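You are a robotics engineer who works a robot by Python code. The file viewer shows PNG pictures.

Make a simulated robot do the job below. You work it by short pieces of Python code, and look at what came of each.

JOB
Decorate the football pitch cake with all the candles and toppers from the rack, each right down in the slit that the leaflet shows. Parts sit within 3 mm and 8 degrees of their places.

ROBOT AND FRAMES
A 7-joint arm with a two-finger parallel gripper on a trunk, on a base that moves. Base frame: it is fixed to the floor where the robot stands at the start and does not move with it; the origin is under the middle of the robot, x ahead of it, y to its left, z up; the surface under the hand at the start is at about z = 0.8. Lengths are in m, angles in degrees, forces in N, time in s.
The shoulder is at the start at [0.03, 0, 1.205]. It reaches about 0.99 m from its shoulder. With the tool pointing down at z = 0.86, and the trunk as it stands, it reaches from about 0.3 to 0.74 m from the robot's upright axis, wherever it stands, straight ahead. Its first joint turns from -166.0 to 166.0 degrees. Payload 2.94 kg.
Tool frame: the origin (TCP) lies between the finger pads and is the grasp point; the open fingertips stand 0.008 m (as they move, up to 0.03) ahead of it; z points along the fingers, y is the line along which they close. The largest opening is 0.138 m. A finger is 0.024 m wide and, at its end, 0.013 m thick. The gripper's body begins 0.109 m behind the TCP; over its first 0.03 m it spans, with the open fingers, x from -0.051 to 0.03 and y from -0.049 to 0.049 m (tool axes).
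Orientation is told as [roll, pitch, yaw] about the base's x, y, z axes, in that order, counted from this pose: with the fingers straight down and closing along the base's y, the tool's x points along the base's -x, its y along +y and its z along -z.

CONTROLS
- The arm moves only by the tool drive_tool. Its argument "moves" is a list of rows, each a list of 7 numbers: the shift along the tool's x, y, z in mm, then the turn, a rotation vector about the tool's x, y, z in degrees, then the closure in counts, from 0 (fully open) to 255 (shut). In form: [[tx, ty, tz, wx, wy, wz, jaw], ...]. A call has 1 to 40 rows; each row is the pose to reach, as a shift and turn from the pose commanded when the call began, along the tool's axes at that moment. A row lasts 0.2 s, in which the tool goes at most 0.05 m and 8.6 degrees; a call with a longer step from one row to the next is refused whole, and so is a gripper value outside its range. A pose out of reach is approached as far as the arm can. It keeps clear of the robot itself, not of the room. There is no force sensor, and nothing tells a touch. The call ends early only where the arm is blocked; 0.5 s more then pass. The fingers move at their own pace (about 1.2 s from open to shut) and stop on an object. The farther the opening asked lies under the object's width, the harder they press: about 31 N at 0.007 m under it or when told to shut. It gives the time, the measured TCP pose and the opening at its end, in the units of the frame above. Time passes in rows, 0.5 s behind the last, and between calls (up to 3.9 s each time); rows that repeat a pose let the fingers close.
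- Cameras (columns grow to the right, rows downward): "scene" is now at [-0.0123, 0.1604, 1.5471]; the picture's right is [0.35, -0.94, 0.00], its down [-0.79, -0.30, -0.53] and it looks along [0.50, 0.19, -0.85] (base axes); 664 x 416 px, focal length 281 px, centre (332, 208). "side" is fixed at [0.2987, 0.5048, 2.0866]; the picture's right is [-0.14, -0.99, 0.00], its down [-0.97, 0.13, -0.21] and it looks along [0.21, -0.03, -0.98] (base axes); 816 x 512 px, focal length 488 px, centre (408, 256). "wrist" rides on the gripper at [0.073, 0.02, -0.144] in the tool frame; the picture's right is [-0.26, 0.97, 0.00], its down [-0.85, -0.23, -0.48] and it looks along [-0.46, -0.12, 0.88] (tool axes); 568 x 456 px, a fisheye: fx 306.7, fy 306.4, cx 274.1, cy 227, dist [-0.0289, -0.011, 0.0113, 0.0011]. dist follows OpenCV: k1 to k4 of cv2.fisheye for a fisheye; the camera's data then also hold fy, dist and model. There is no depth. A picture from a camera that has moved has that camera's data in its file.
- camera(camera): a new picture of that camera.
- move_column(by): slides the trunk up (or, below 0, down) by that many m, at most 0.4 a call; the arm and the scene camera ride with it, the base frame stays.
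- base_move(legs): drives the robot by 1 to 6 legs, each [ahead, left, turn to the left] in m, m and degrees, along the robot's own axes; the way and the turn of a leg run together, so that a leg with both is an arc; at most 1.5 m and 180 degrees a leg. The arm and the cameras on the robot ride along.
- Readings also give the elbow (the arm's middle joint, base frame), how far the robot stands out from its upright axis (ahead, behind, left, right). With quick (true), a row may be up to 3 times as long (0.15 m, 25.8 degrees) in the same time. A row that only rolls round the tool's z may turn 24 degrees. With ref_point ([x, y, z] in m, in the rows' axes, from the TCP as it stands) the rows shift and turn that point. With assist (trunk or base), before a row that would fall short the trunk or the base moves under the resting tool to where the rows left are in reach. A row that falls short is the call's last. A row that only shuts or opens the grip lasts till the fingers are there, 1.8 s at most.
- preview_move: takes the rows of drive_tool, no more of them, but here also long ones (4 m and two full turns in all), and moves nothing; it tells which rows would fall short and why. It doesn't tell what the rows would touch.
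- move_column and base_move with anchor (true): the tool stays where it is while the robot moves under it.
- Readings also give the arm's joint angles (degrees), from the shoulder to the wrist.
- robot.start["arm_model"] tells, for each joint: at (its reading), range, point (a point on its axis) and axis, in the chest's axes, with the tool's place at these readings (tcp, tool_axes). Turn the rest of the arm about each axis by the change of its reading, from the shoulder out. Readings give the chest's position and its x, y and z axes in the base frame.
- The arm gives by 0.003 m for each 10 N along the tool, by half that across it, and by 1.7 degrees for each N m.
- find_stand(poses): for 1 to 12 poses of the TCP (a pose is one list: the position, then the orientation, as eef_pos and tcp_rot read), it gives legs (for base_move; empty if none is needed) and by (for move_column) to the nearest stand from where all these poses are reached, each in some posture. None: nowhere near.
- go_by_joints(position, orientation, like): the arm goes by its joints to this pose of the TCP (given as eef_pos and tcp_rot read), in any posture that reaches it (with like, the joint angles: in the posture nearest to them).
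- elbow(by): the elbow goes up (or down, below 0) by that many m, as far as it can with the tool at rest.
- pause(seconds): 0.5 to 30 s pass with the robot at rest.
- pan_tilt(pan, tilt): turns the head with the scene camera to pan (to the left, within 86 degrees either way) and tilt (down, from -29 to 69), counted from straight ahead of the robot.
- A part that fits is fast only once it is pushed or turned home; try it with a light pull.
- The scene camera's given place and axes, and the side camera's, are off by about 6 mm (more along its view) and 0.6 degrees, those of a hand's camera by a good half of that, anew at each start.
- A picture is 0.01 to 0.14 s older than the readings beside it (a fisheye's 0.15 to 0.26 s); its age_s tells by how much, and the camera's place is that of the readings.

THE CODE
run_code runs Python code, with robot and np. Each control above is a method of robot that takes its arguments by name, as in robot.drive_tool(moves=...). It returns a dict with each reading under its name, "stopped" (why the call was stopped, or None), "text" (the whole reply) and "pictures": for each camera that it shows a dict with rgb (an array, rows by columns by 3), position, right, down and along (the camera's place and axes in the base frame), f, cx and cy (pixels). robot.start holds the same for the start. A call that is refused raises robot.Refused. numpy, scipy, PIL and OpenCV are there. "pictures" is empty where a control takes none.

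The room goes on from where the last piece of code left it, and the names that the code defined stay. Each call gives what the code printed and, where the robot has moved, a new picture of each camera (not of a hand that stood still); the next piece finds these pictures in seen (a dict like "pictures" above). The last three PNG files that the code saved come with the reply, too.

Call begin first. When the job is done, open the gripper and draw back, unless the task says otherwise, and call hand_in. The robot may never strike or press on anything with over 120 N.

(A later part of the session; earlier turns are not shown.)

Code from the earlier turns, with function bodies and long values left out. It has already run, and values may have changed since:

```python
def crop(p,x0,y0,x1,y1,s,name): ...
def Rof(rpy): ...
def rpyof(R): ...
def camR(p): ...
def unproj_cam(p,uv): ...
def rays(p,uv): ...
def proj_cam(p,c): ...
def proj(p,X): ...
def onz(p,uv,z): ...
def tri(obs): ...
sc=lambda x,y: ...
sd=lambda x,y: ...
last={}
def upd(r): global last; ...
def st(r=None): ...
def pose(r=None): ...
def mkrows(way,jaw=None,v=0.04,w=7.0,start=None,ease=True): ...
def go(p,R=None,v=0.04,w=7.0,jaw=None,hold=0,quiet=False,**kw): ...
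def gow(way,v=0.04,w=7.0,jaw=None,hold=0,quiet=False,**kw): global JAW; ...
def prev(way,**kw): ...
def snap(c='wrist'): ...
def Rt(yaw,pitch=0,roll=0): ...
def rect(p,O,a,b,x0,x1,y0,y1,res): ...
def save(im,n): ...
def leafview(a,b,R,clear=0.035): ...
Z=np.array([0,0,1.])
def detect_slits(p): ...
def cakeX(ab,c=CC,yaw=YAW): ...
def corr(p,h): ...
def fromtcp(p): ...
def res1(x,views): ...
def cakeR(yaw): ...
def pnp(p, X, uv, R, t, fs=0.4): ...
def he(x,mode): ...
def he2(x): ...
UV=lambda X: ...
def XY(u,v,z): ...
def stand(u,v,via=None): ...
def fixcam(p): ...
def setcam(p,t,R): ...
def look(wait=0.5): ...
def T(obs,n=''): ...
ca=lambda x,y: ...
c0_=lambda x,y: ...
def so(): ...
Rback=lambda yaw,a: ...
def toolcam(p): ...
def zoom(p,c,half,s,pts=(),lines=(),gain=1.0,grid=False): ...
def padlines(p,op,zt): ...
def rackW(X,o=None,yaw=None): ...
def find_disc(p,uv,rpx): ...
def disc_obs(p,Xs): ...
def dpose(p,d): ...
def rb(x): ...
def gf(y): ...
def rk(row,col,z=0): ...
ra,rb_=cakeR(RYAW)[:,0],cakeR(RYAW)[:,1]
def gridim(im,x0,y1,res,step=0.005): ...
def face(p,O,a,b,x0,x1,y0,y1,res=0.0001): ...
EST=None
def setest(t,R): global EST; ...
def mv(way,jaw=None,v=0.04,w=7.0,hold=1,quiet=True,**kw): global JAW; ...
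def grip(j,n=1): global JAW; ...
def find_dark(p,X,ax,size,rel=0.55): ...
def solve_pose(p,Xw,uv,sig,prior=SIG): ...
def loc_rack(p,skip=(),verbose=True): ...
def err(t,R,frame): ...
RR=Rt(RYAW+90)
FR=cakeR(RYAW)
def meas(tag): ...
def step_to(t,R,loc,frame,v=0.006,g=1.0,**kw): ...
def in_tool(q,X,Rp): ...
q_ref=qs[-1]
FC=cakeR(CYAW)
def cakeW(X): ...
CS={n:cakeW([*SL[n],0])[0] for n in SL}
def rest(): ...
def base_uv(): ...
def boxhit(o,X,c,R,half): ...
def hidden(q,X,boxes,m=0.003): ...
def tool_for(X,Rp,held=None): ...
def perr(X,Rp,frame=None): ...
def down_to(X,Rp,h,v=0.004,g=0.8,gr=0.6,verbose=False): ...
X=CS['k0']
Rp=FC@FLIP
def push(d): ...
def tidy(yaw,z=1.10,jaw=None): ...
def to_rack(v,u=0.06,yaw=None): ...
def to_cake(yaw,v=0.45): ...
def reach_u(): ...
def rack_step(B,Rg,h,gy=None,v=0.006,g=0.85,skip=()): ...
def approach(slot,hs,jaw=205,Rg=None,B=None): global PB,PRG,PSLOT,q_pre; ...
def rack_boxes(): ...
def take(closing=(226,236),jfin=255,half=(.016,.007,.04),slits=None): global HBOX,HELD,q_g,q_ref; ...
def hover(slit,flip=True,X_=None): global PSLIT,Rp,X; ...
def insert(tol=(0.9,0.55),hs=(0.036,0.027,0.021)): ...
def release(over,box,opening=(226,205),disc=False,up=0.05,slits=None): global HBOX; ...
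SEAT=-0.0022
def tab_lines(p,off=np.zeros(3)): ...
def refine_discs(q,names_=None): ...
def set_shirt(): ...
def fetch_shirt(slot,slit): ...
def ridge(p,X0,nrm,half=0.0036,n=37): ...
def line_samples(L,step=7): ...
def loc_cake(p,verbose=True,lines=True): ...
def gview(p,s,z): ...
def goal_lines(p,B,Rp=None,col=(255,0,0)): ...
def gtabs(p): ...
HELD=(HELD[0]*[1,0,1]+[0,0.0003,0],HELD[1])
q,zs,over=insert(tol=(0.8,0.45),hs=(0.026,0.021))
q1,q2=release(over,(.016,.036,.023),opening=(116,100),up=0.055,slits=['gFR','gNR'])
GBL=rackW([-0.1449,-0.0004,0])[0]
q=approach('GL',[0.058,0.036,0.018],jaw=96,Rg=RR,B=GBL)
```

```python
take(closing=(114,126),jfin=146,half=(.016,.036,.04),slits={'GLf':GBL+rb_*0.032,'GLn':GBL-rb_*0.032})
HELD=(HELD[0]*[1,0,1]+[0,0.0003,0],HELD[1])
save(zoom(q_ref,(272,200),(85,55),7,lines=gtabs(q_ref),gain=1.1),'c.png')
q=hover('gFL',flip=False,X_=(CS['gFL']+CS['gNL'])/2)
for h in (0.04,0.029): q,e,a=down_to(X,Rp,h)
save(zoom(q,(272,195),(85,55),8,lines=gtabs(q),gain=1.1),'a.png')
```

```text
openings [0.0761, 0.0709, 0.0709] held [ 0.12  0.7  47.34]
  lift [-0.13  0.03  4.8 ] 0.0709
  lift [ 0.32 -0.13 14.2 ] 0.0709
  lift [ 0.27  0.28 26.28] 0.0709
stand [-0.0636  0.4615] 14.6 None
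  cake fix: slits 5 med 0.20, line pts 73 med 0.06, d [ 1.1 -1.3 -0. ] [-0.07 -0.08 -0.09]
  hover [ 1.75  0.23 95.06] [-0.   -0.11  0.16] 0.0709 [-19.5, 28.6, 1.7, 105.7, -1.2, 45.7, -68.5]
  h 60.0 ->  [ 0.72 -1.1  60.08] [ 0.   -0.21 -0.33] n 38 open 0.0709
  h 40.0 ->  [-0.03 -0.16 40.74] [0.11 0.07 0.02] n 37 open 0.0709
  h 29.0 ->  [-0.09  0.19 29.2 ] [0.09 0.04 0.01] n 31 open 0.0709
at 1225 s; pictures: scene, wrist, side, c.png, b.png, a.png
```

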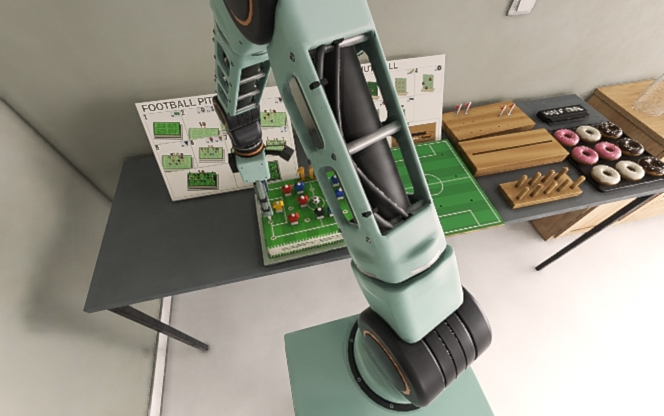

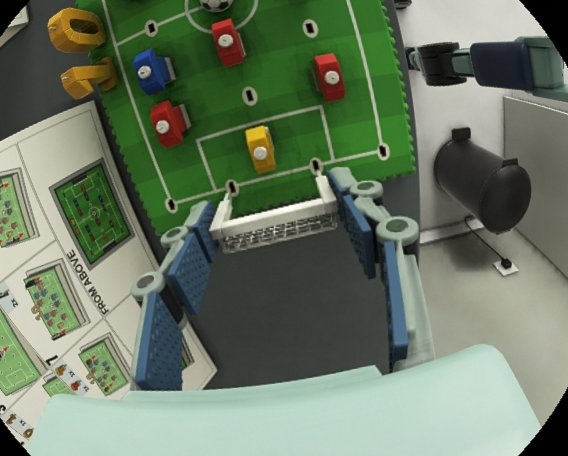

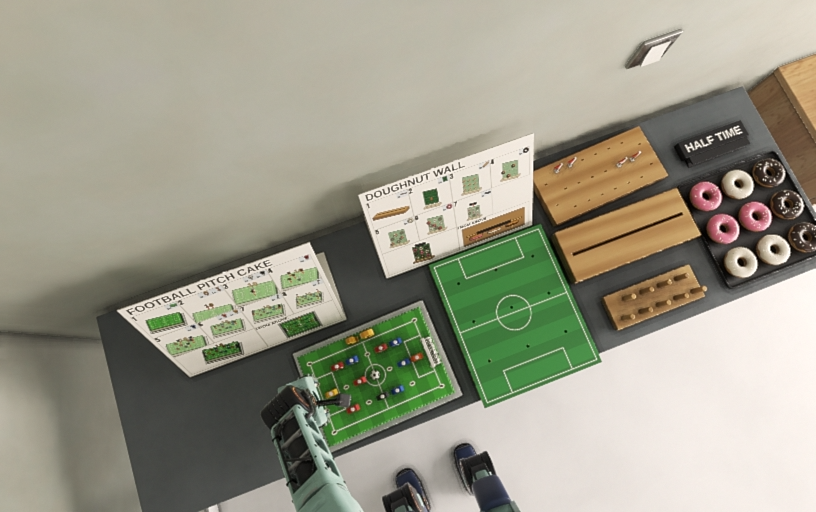

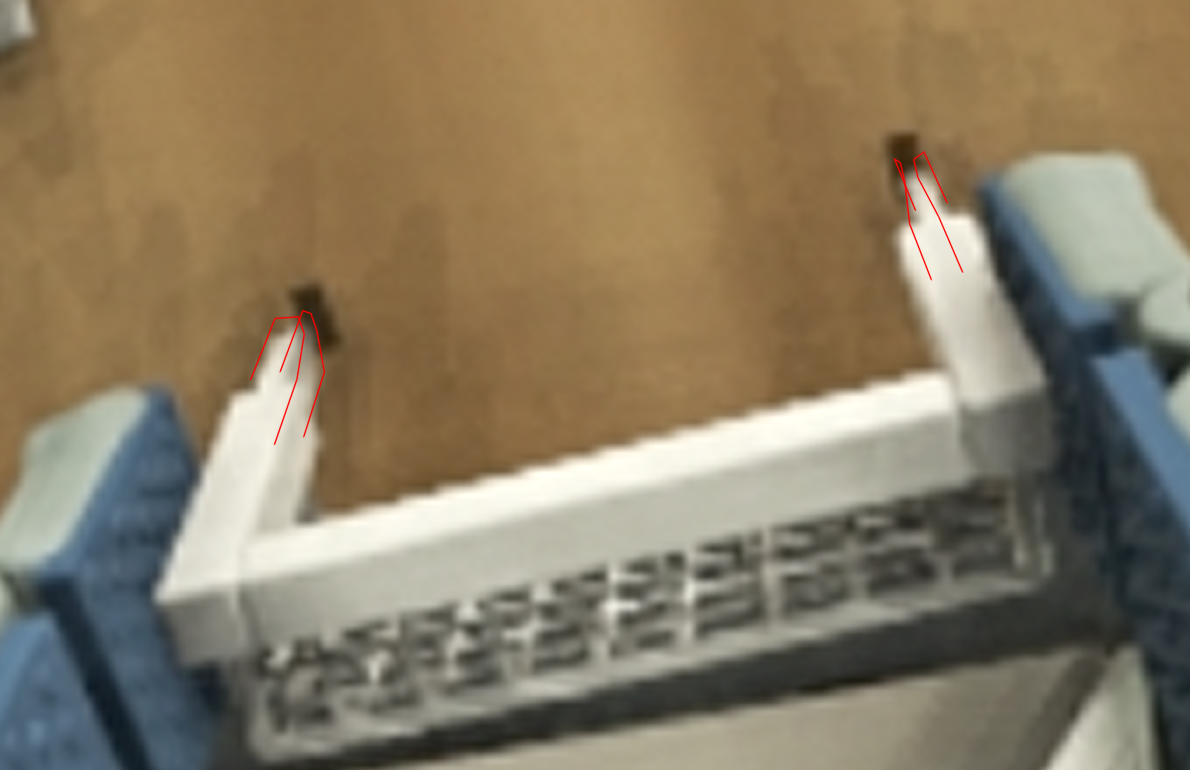

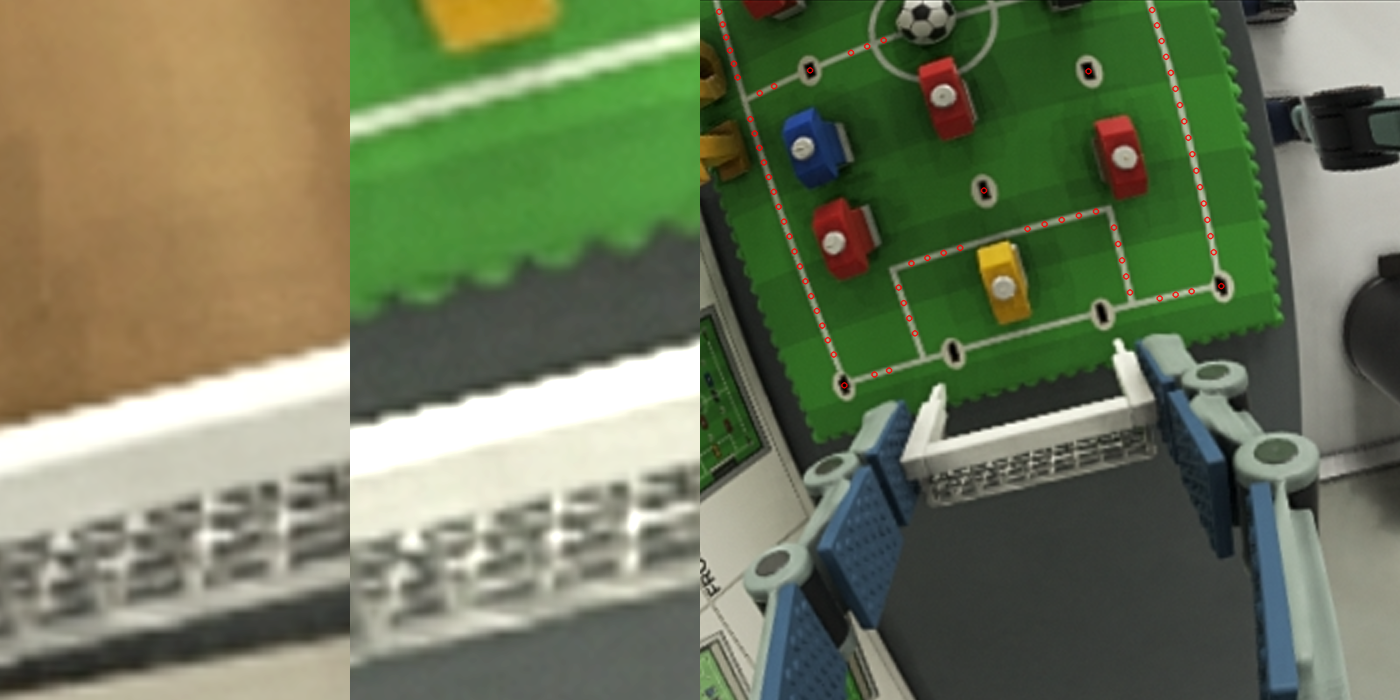

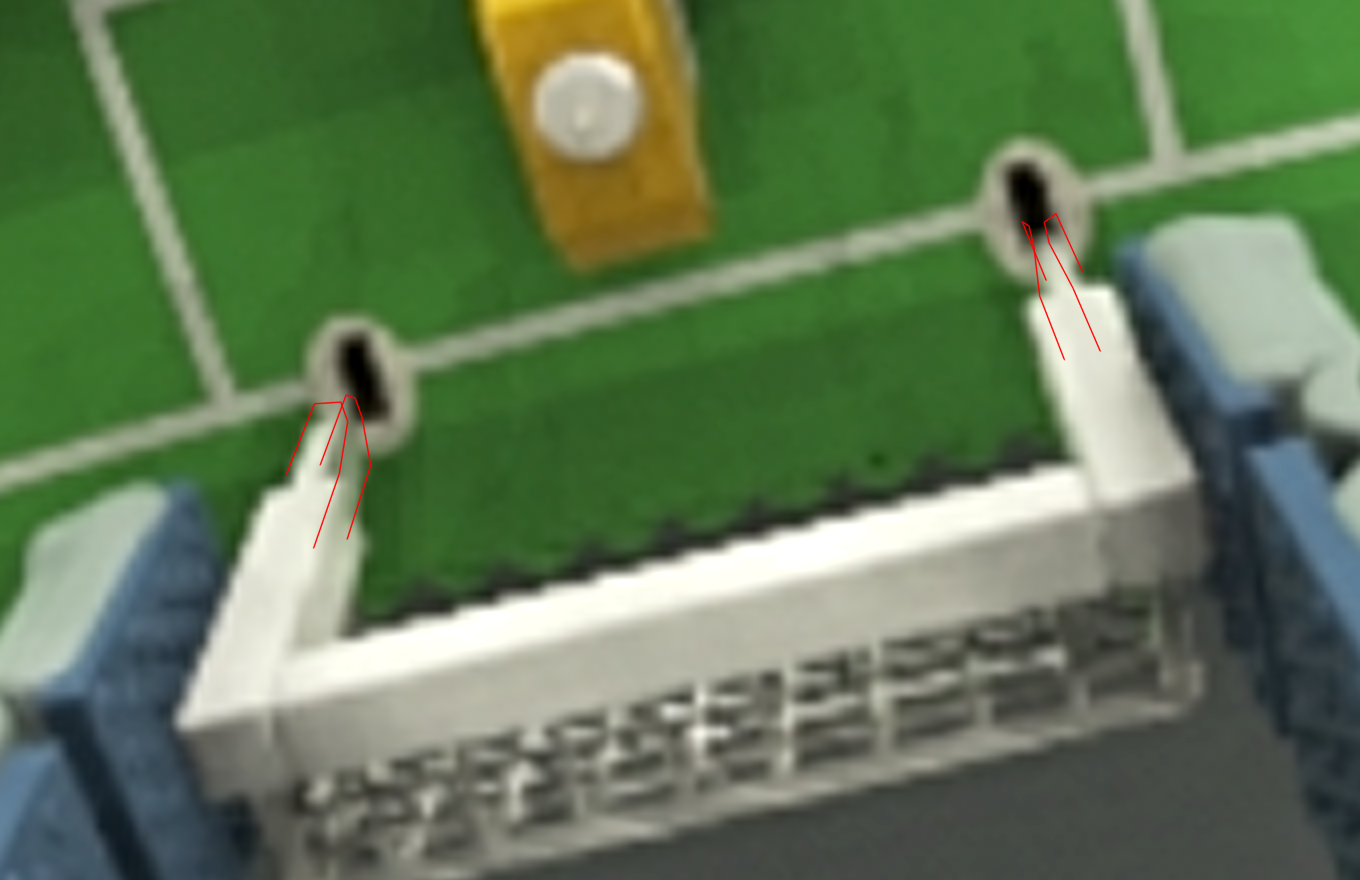

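```python
q,zs,over=insert(tol=(0.8,0.55),hs=(0.026,0.021))
assert -4.5<zs<-0.5,zs
q1,q2=release(over,(.016,.036,.023),opening=(116,100),up=0.055,slits=['gFL','gNL'])
save(zoom(q2,(272,175),(70,45),8,lines=goal_lines(q2,X+Z*SEAT,FC),gain=1.1),'b.png')
def flag_lines(p,B,Rp=None,col=(255,0,0)):
    Rp=FR if Rp is None else Rp; sq=lambda w,z:np.array([[w,w,z],[-w,w,z],[-w,-w,z],[w,-w,z],[w,w,z]])
    return [(proj(p,B+l@Rp.T),col) for l in [sq(.002,.0515),sq(.004,.004)]]
def go_flag(slot):
    B=rackW(rk(slot[0],int(slot[1])))[0]
    to_rack(UV(B)[1],u={'M':0.05,'F':0.06}[slot[0]])
    mv([(EST[0],EST[1])],jaw=220,hold=4)
    q=approach(slot,[0.06,0.042,0.026],jaw=220)
    save(zoom(q,(272,205),(40,50),8,lines=flag_lines(q,PB),gain=1.1),'a.png')
go_flag('M5')
```

```text
h 26.0 ->  [-0.03  0.21 26.21] [0.05 0.07 0.01] n 30 open 0.0709
  h 21.0 ->  [-0.09  0.39 20.83] [0.11 0.09 0.01] n 28 open 0.0709
  h 14.0 ->  [ 0.19  0.11 13.6 ] [ 0.08  0.02 -0.  ] n 28 open 0.0709
  h 8.0 ->  [0.83 0.1  7.94] [ 0.02 -0.17  0.04] n 27 open 0.0709
  h 2.0 ->  [0.78 0.21 2.65] [ 0.06 -0.21  0.02] n 27 open 0.0709
  push 5.8 ->  [ 0.85  0.03 -2.4 ] [ 0.12 -0.11  0.02] 0.0709
  push 1.5 ->  [ 0.9   0.22 -2.5 ] [ 0.19 -0.02  0.02] 0.0709
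  seat -2.50 over 2.8
  open [-0.23  0.11 -2.9 ]
  cake fix: slits 5 med 0.25, line pts 66 med 0.06, d [ 0.7 -1.7 -0.6] [-0.06 -0.09 -0.04]
stand [ 0.0574 -0.3782] 14.9 None
  rack fix: n=8 med 0.13 bad [] d [-0.   0.6  0.1] [0.05 0.   0.05]
  out 0.731 q [-1.0, 50.9, 0.0, 78.2, -0.2, 50.8, -90.7]
  tips 60 ->  [-0.07  0.67 60.43] [ 0.07 -0.16  0.05] n 9 out 0.732
  tips 42 ->  [ 0.35  0.16 41.93] [ 0.07 -0.05  0.06] n 10 out 0.731
  tips 26 ->  [-0.92 -0.57 26.33] [ 0.14 -0.07  0.03] n 10 out 0.730
  tips 31 ->  [ 0.03  0.35 30.54] [-0.23  0.53  0.02] n 9 out 0.732
  tips 26 ->  [ 0.51  0.14 26.26] [ 0.16 -0.09  0.05] n 9 out 0.731
at 1263 s; pictures: scene, wrist, side, b.png, a.png
```

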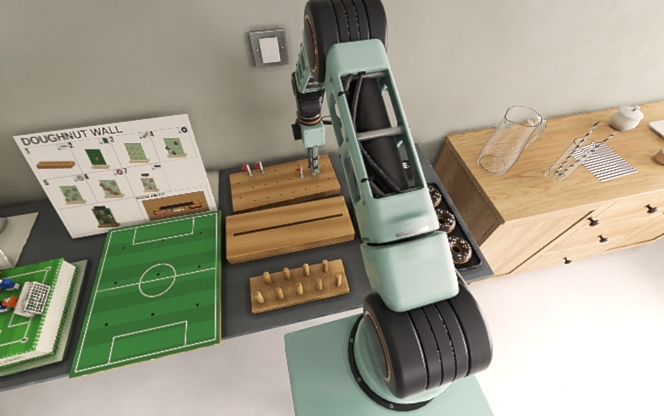

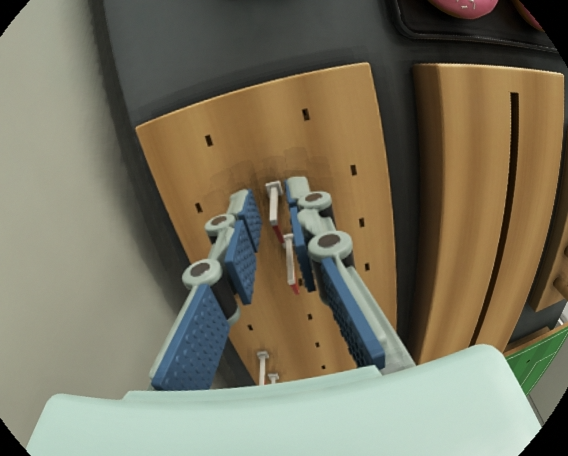

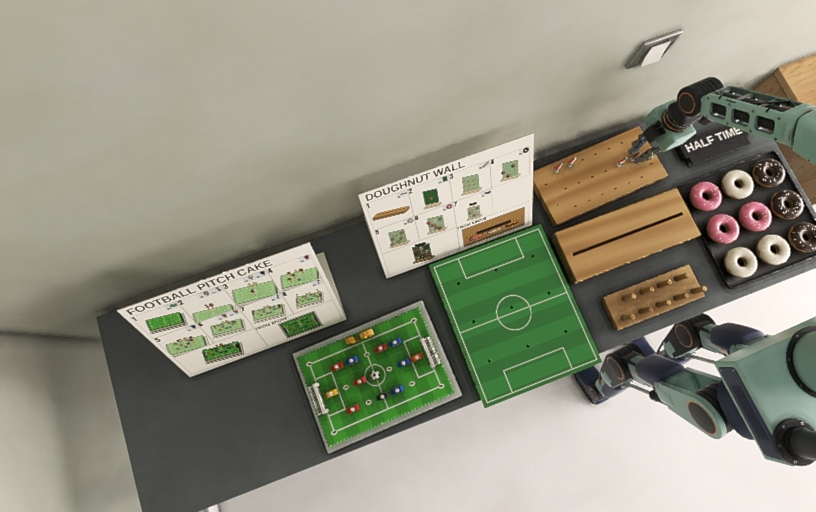

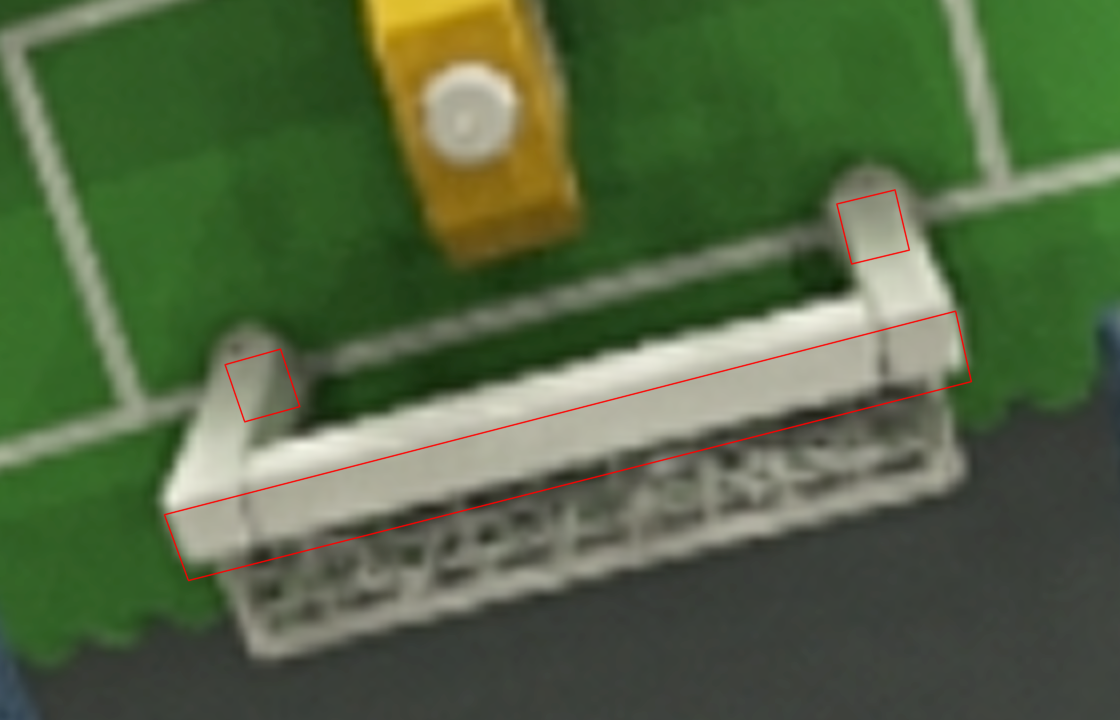

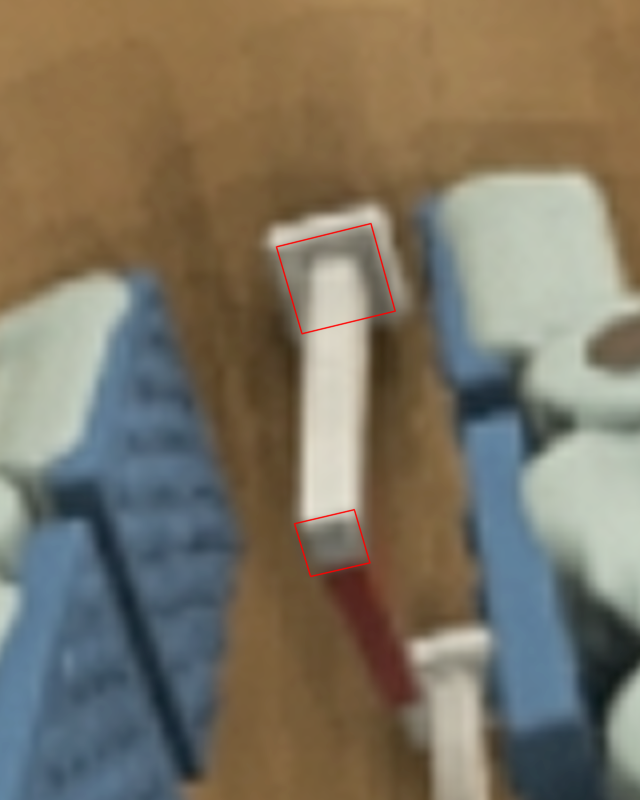

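```python
def carry_flag(slit,flip):
    take(closing=(232,243),jfin=255,half=(.022,.006,.04))
    assert 0.002<last['opening']<0.006
    q=hover(slit,flip=flip)
    for h in (0.04,0.029): q,e,a=down_to(X,Rp,h)
    save(np.hstack([zoom(qq,(272,195),(22,40),12,lines=tab_lines(qq),gain=1.2) for qq in (q_ref,q)]),'c.png')
    return q
q=carry_flag('cFR',False)
```

```text
openings [0.0127, 0.007, 0.0039] held [-0.54  0.77 55.23]
  lift [0.07 0.01 4.74] 0.0039
  lift [ 0.03 -0.58 14.01] 0.0039
  lift [ 0.06 -0.24 26.09] 0.0039
stand [-0.06    0.3979] 14.9 None
  cake fix: slits 2 med 0.18, line pts 32 med 0.09, d [-0.9  0.2 -0.5] [ 0.05 -0.03  0.02]
  hover [-0.44  0.17 95.48] [ 0.18 -0.05  0.33] 0.0039 [5.0, 35.4, 0.2, 91.9, -0.3, 52.5, -94.9]
  h 60.0 ->  [-0.24  0.36 59.55] [ 0.13  0.04 -0.18] n 16 open 0.0039
  h 40.0 ->  [-0.29 -0.02 40.91] [ 0.08  0.02 -0.16] n 15 open 0.0039
  h 29.0 ->  [-0.29  0.   28.97] [ 0.08  0.01 -0.17] n 12 open 0.0039
at 1292 s; pictures: scene, wrist, side, a.png, b.png, c.png
```

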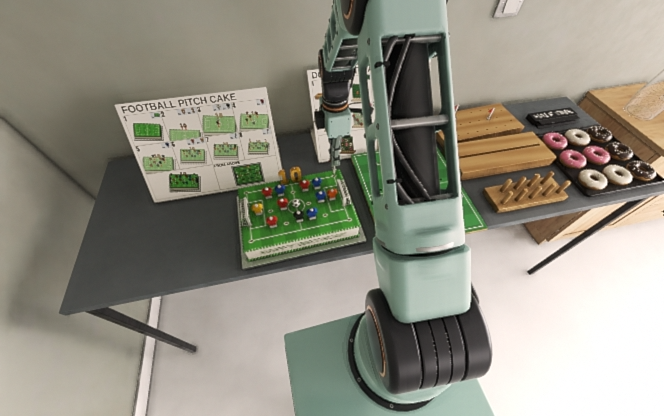

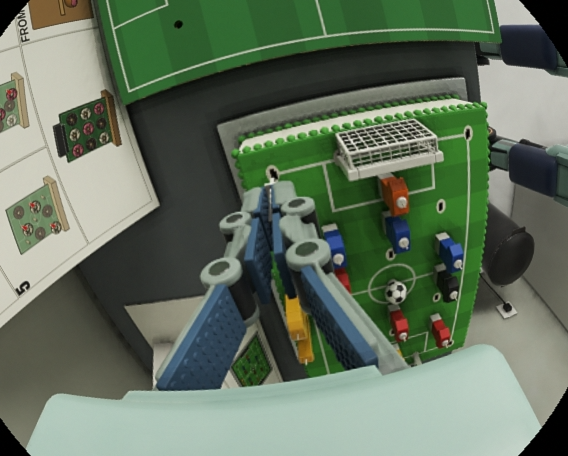

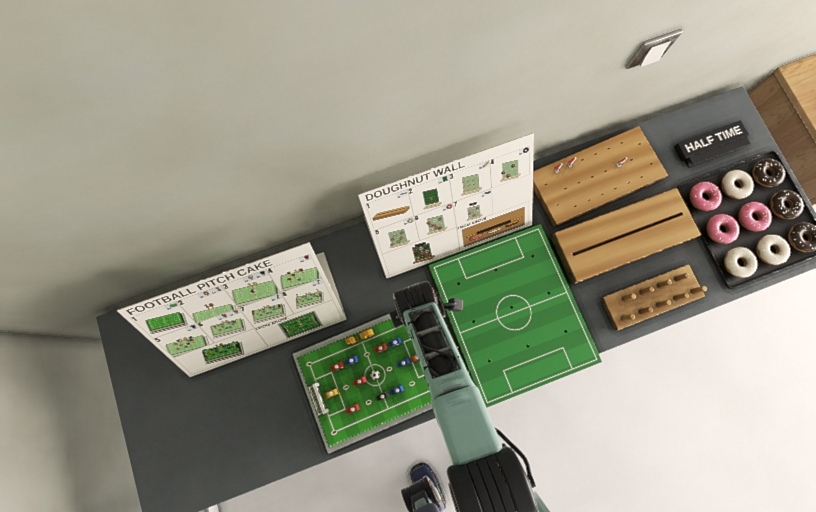

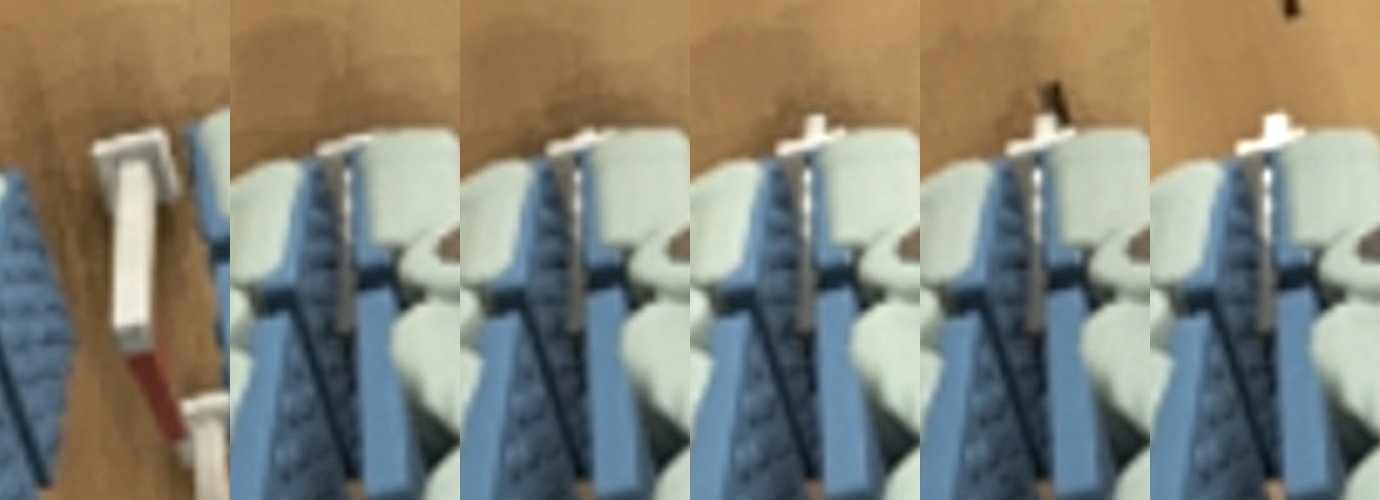

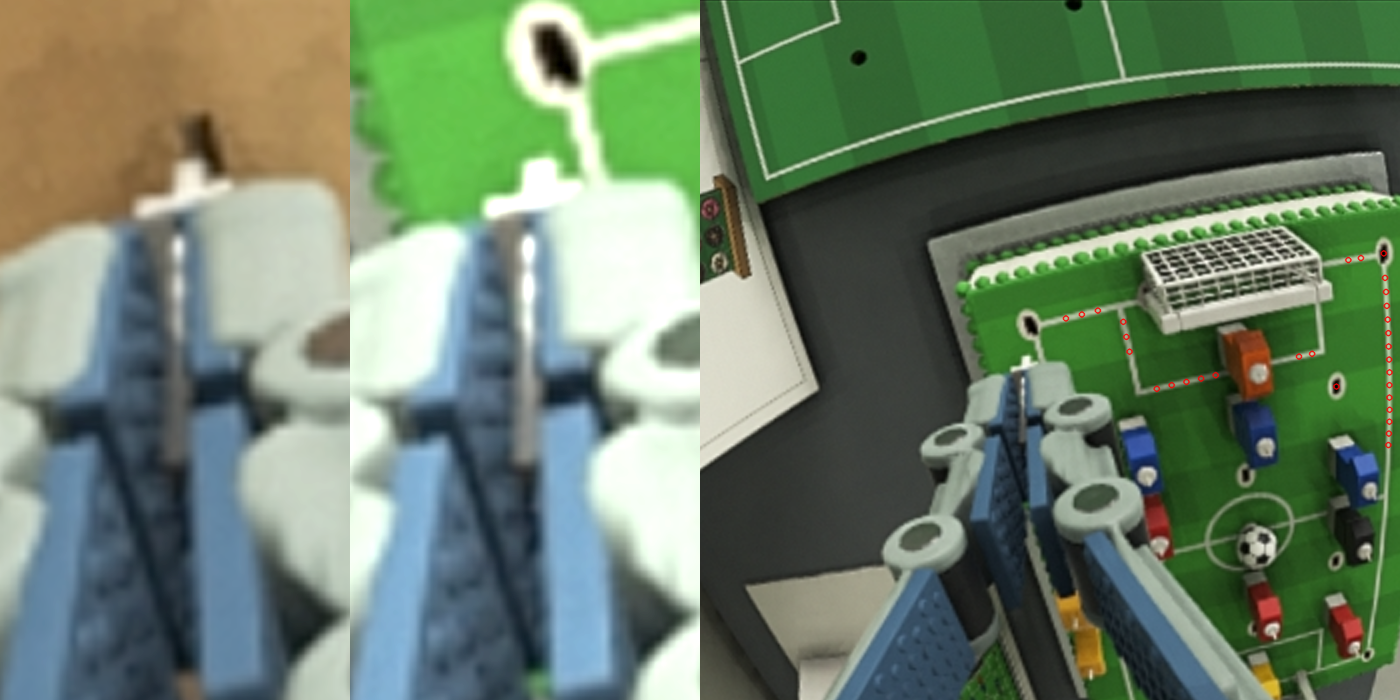

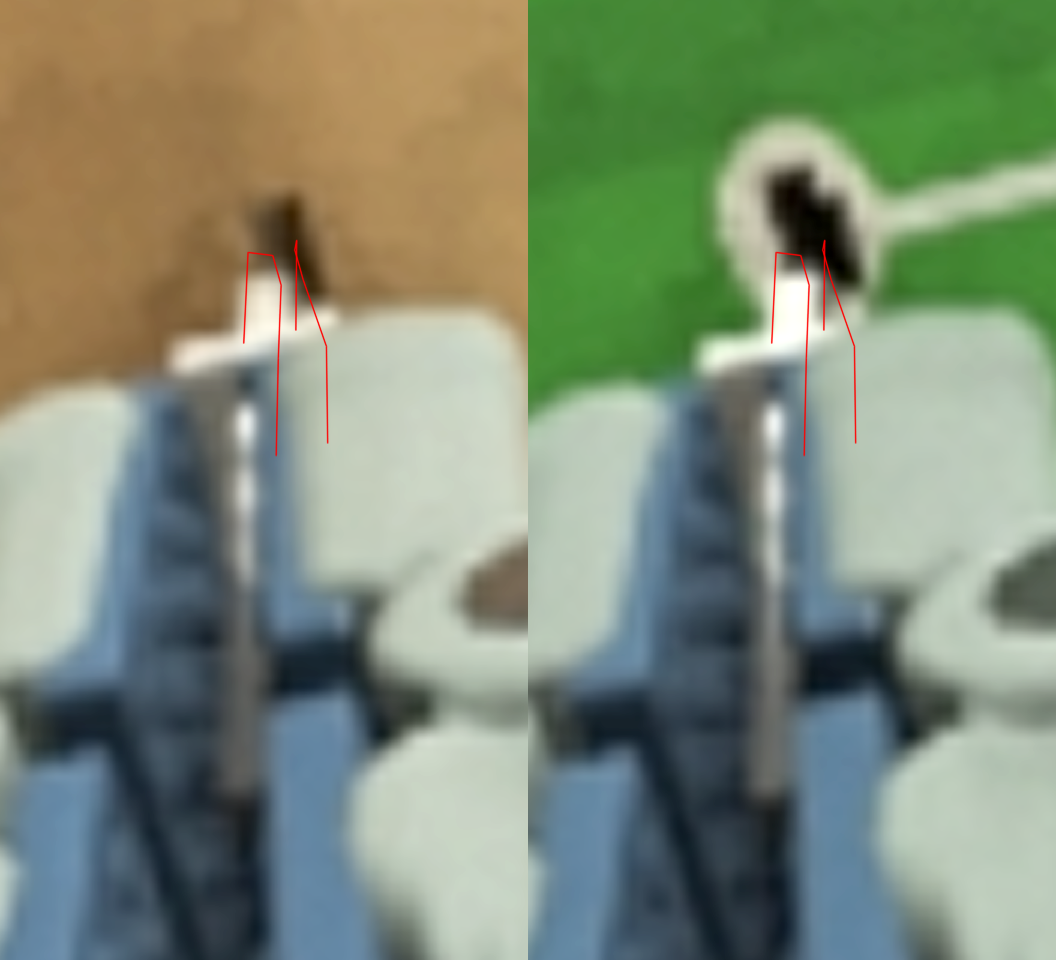

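```python
def set_flag():
    global HELD
    HELD=(HELD[0]*[1,0,1]+[0,0.00025,0],HELD[1])
    q,zs,over=insert(tol=(0.8,0.55),hs=(0.026,0.021))
    assert -4.5<zs<-0.5,zs
    q1,q2=release(over,(.006,.006,.026),opening=(240,220),up=0.055)
    save(np.hstack([zoom(q,(272,205),(25,45),8,gain=1.2)]+[zoom(qq,c,(25,45),8,lines=flag_lines(qq,X+Z*SEAT,FC),gain=1.2) for qq,c in ((q1,(272,205)),(q2,(272,180)))]),'b.png')
set_flag()
```

```text
h 26.0 ->  [ 0.72 -0.29 25.54] [-0.22  0.1   0.14] n 11 open 0.0039
  h 21.0 ->  [ 0.07 -0.26 21.22] [-0.24  0.1   0.14] n 11 open 0.0039
  h 14.0 ->  [ 0.08 -0.28 14.96] [-0.18  0.09  0.12] n 11 open 0.0039
  h 8.0 ->  [-1.1   0.08  7.87] [-0.16  0.11  0.13] n 11 open 0.0039
  h 2.0 ->  [-1.02  0.06  1.77] [-0.11  0.21  0.14] n 11 open 0.0039
  push 5.0 ->  [-1.09 -0.1  -2.74] [-0.09  0.21  0.11] 0.0039
  push 1.5 ->  [-1.12 -0.29 -3.07] [-0.06  0.24  0.07] 0.0039
  push 1.5 ->  [-1.11 -0.4  -3.14] [0.07 0.22 0.09] 0.0039
  seat -3.14 over 3.1
  open [-0.6   0.54 -3.83]
  cake fix: slits 2 med 0.15, line pts 25 med 0.05, d [-0.6  1.3 -1.2] [ 0.06 -0.03 -0.1 ]
at 1308 s; pictures: scene, wrist, side, b.png
```

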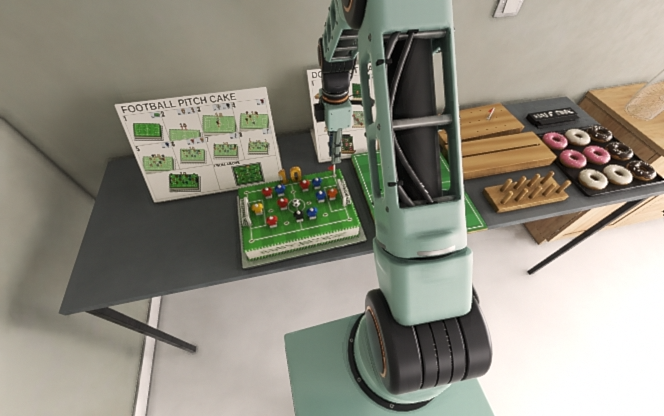

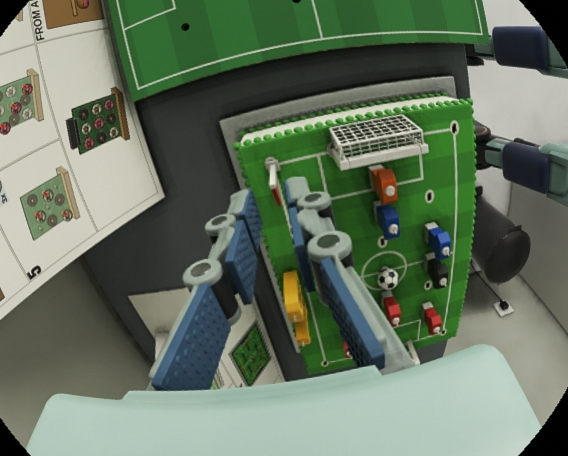

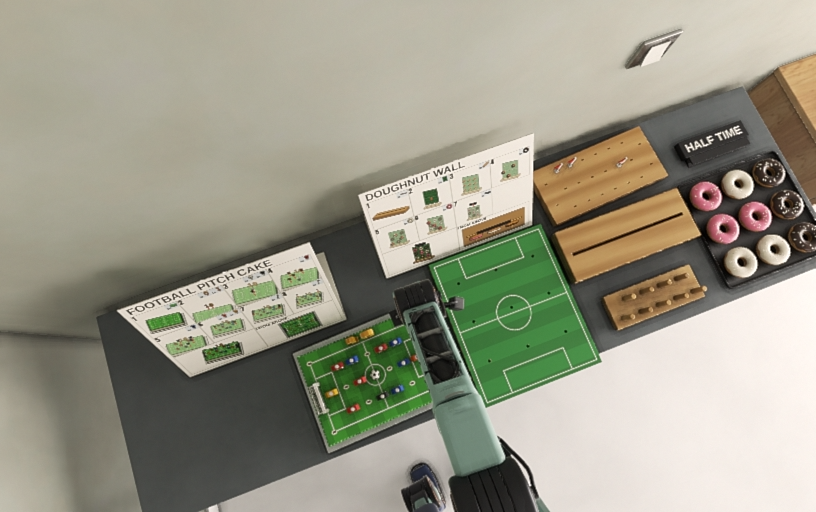

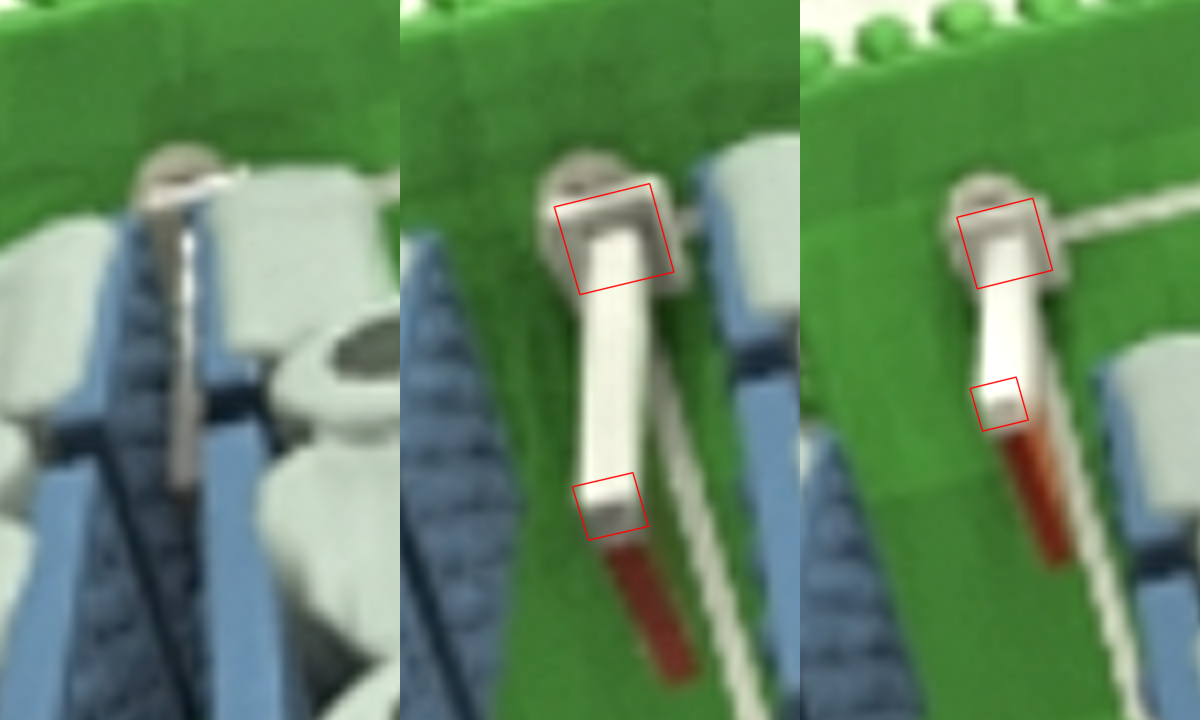

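```python
go_flag('M4'); q=carry_flag('cNR',False)
```

```text
stand [ 0.0495 -0.3282] 15.1 None
  rack fix: n=11 med 0.11 bad [] d [ 0.2 -0.1 -0.1] [ 0.01 -0.   -0.  ]
  out 0.728 q [1.1, 51.6, 2.0, 76.6, -2.2, 51.9, -90.2]
  tips 60 ->  [-0.02  0.3  60.21] [-0.1  -0.03  0.13] n 11 out 0.728
  tips 42 ->  [-0.91  0.2  42.11] [-0.01  0.19 -0.14] n 12 out 0.727
  tips 26 ->  [-0.32  0.03 26.14] [-0.01  0.13 -0.12] n 12 out 0.727
  openings [0.0123, 0.0071, 0.0041] held [ 0.33  0.57 55.2 ]
  lift [0.02 0.04 4.69] 0.0041
  lift [ 0.03 -0.12 13.53] 0.0041
  lift [ 0.8  -0.19 26.48] 0.0041
stand [-0.0548  0.4044] 14.9 None
  cake fix: slits 0 med 0.00, line pts 14 med 0.02, d [1.3 0.7 0. ] [ 0.01 -0.02 -0.05]
  hover [-0.01  0.94 95.65] [ 0.15  0.15 -0.25] 0.0041 [8.4, 14.1, 1.1, 127.4, 0.0, 38.4, -97.2]
  h 60.0 ->  [-0.38  0.87 59.49] [0.15 0.08 0.29] n 5 open 0.0041
  h 40.0 ->  [ 0.26 -0.34 40.31] [-0.   -0.01 -0.17] n 4 open 0.0041
Traceback (most recent call last):
  File "code66", line 2, in <module>
    go_flag('M4'); q=carry_flag('cNR',False)
                     ~~~~~~~~~~^^^^^^^^^^^^^
  File "code64", line 6, in carry_flag
    for h in (0.04,0.029): q,e,a=down_to(X,Rp,h)
                                 ~~~~~~~^^^^^^^^
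  File "code31", line 10, in down_to
    q=loc_cake(look(),verbose=verbose); e,a=perr(X,Rp)
  File "code50", line 66, in loc_cake
    assert 2*len(rs)+len(rl)>=8
           ^^^^^^^^^^^^^^^^^^^^
AssertionError
at 1356 s; pictures: scene, wrist, side, a.png, b.png
```

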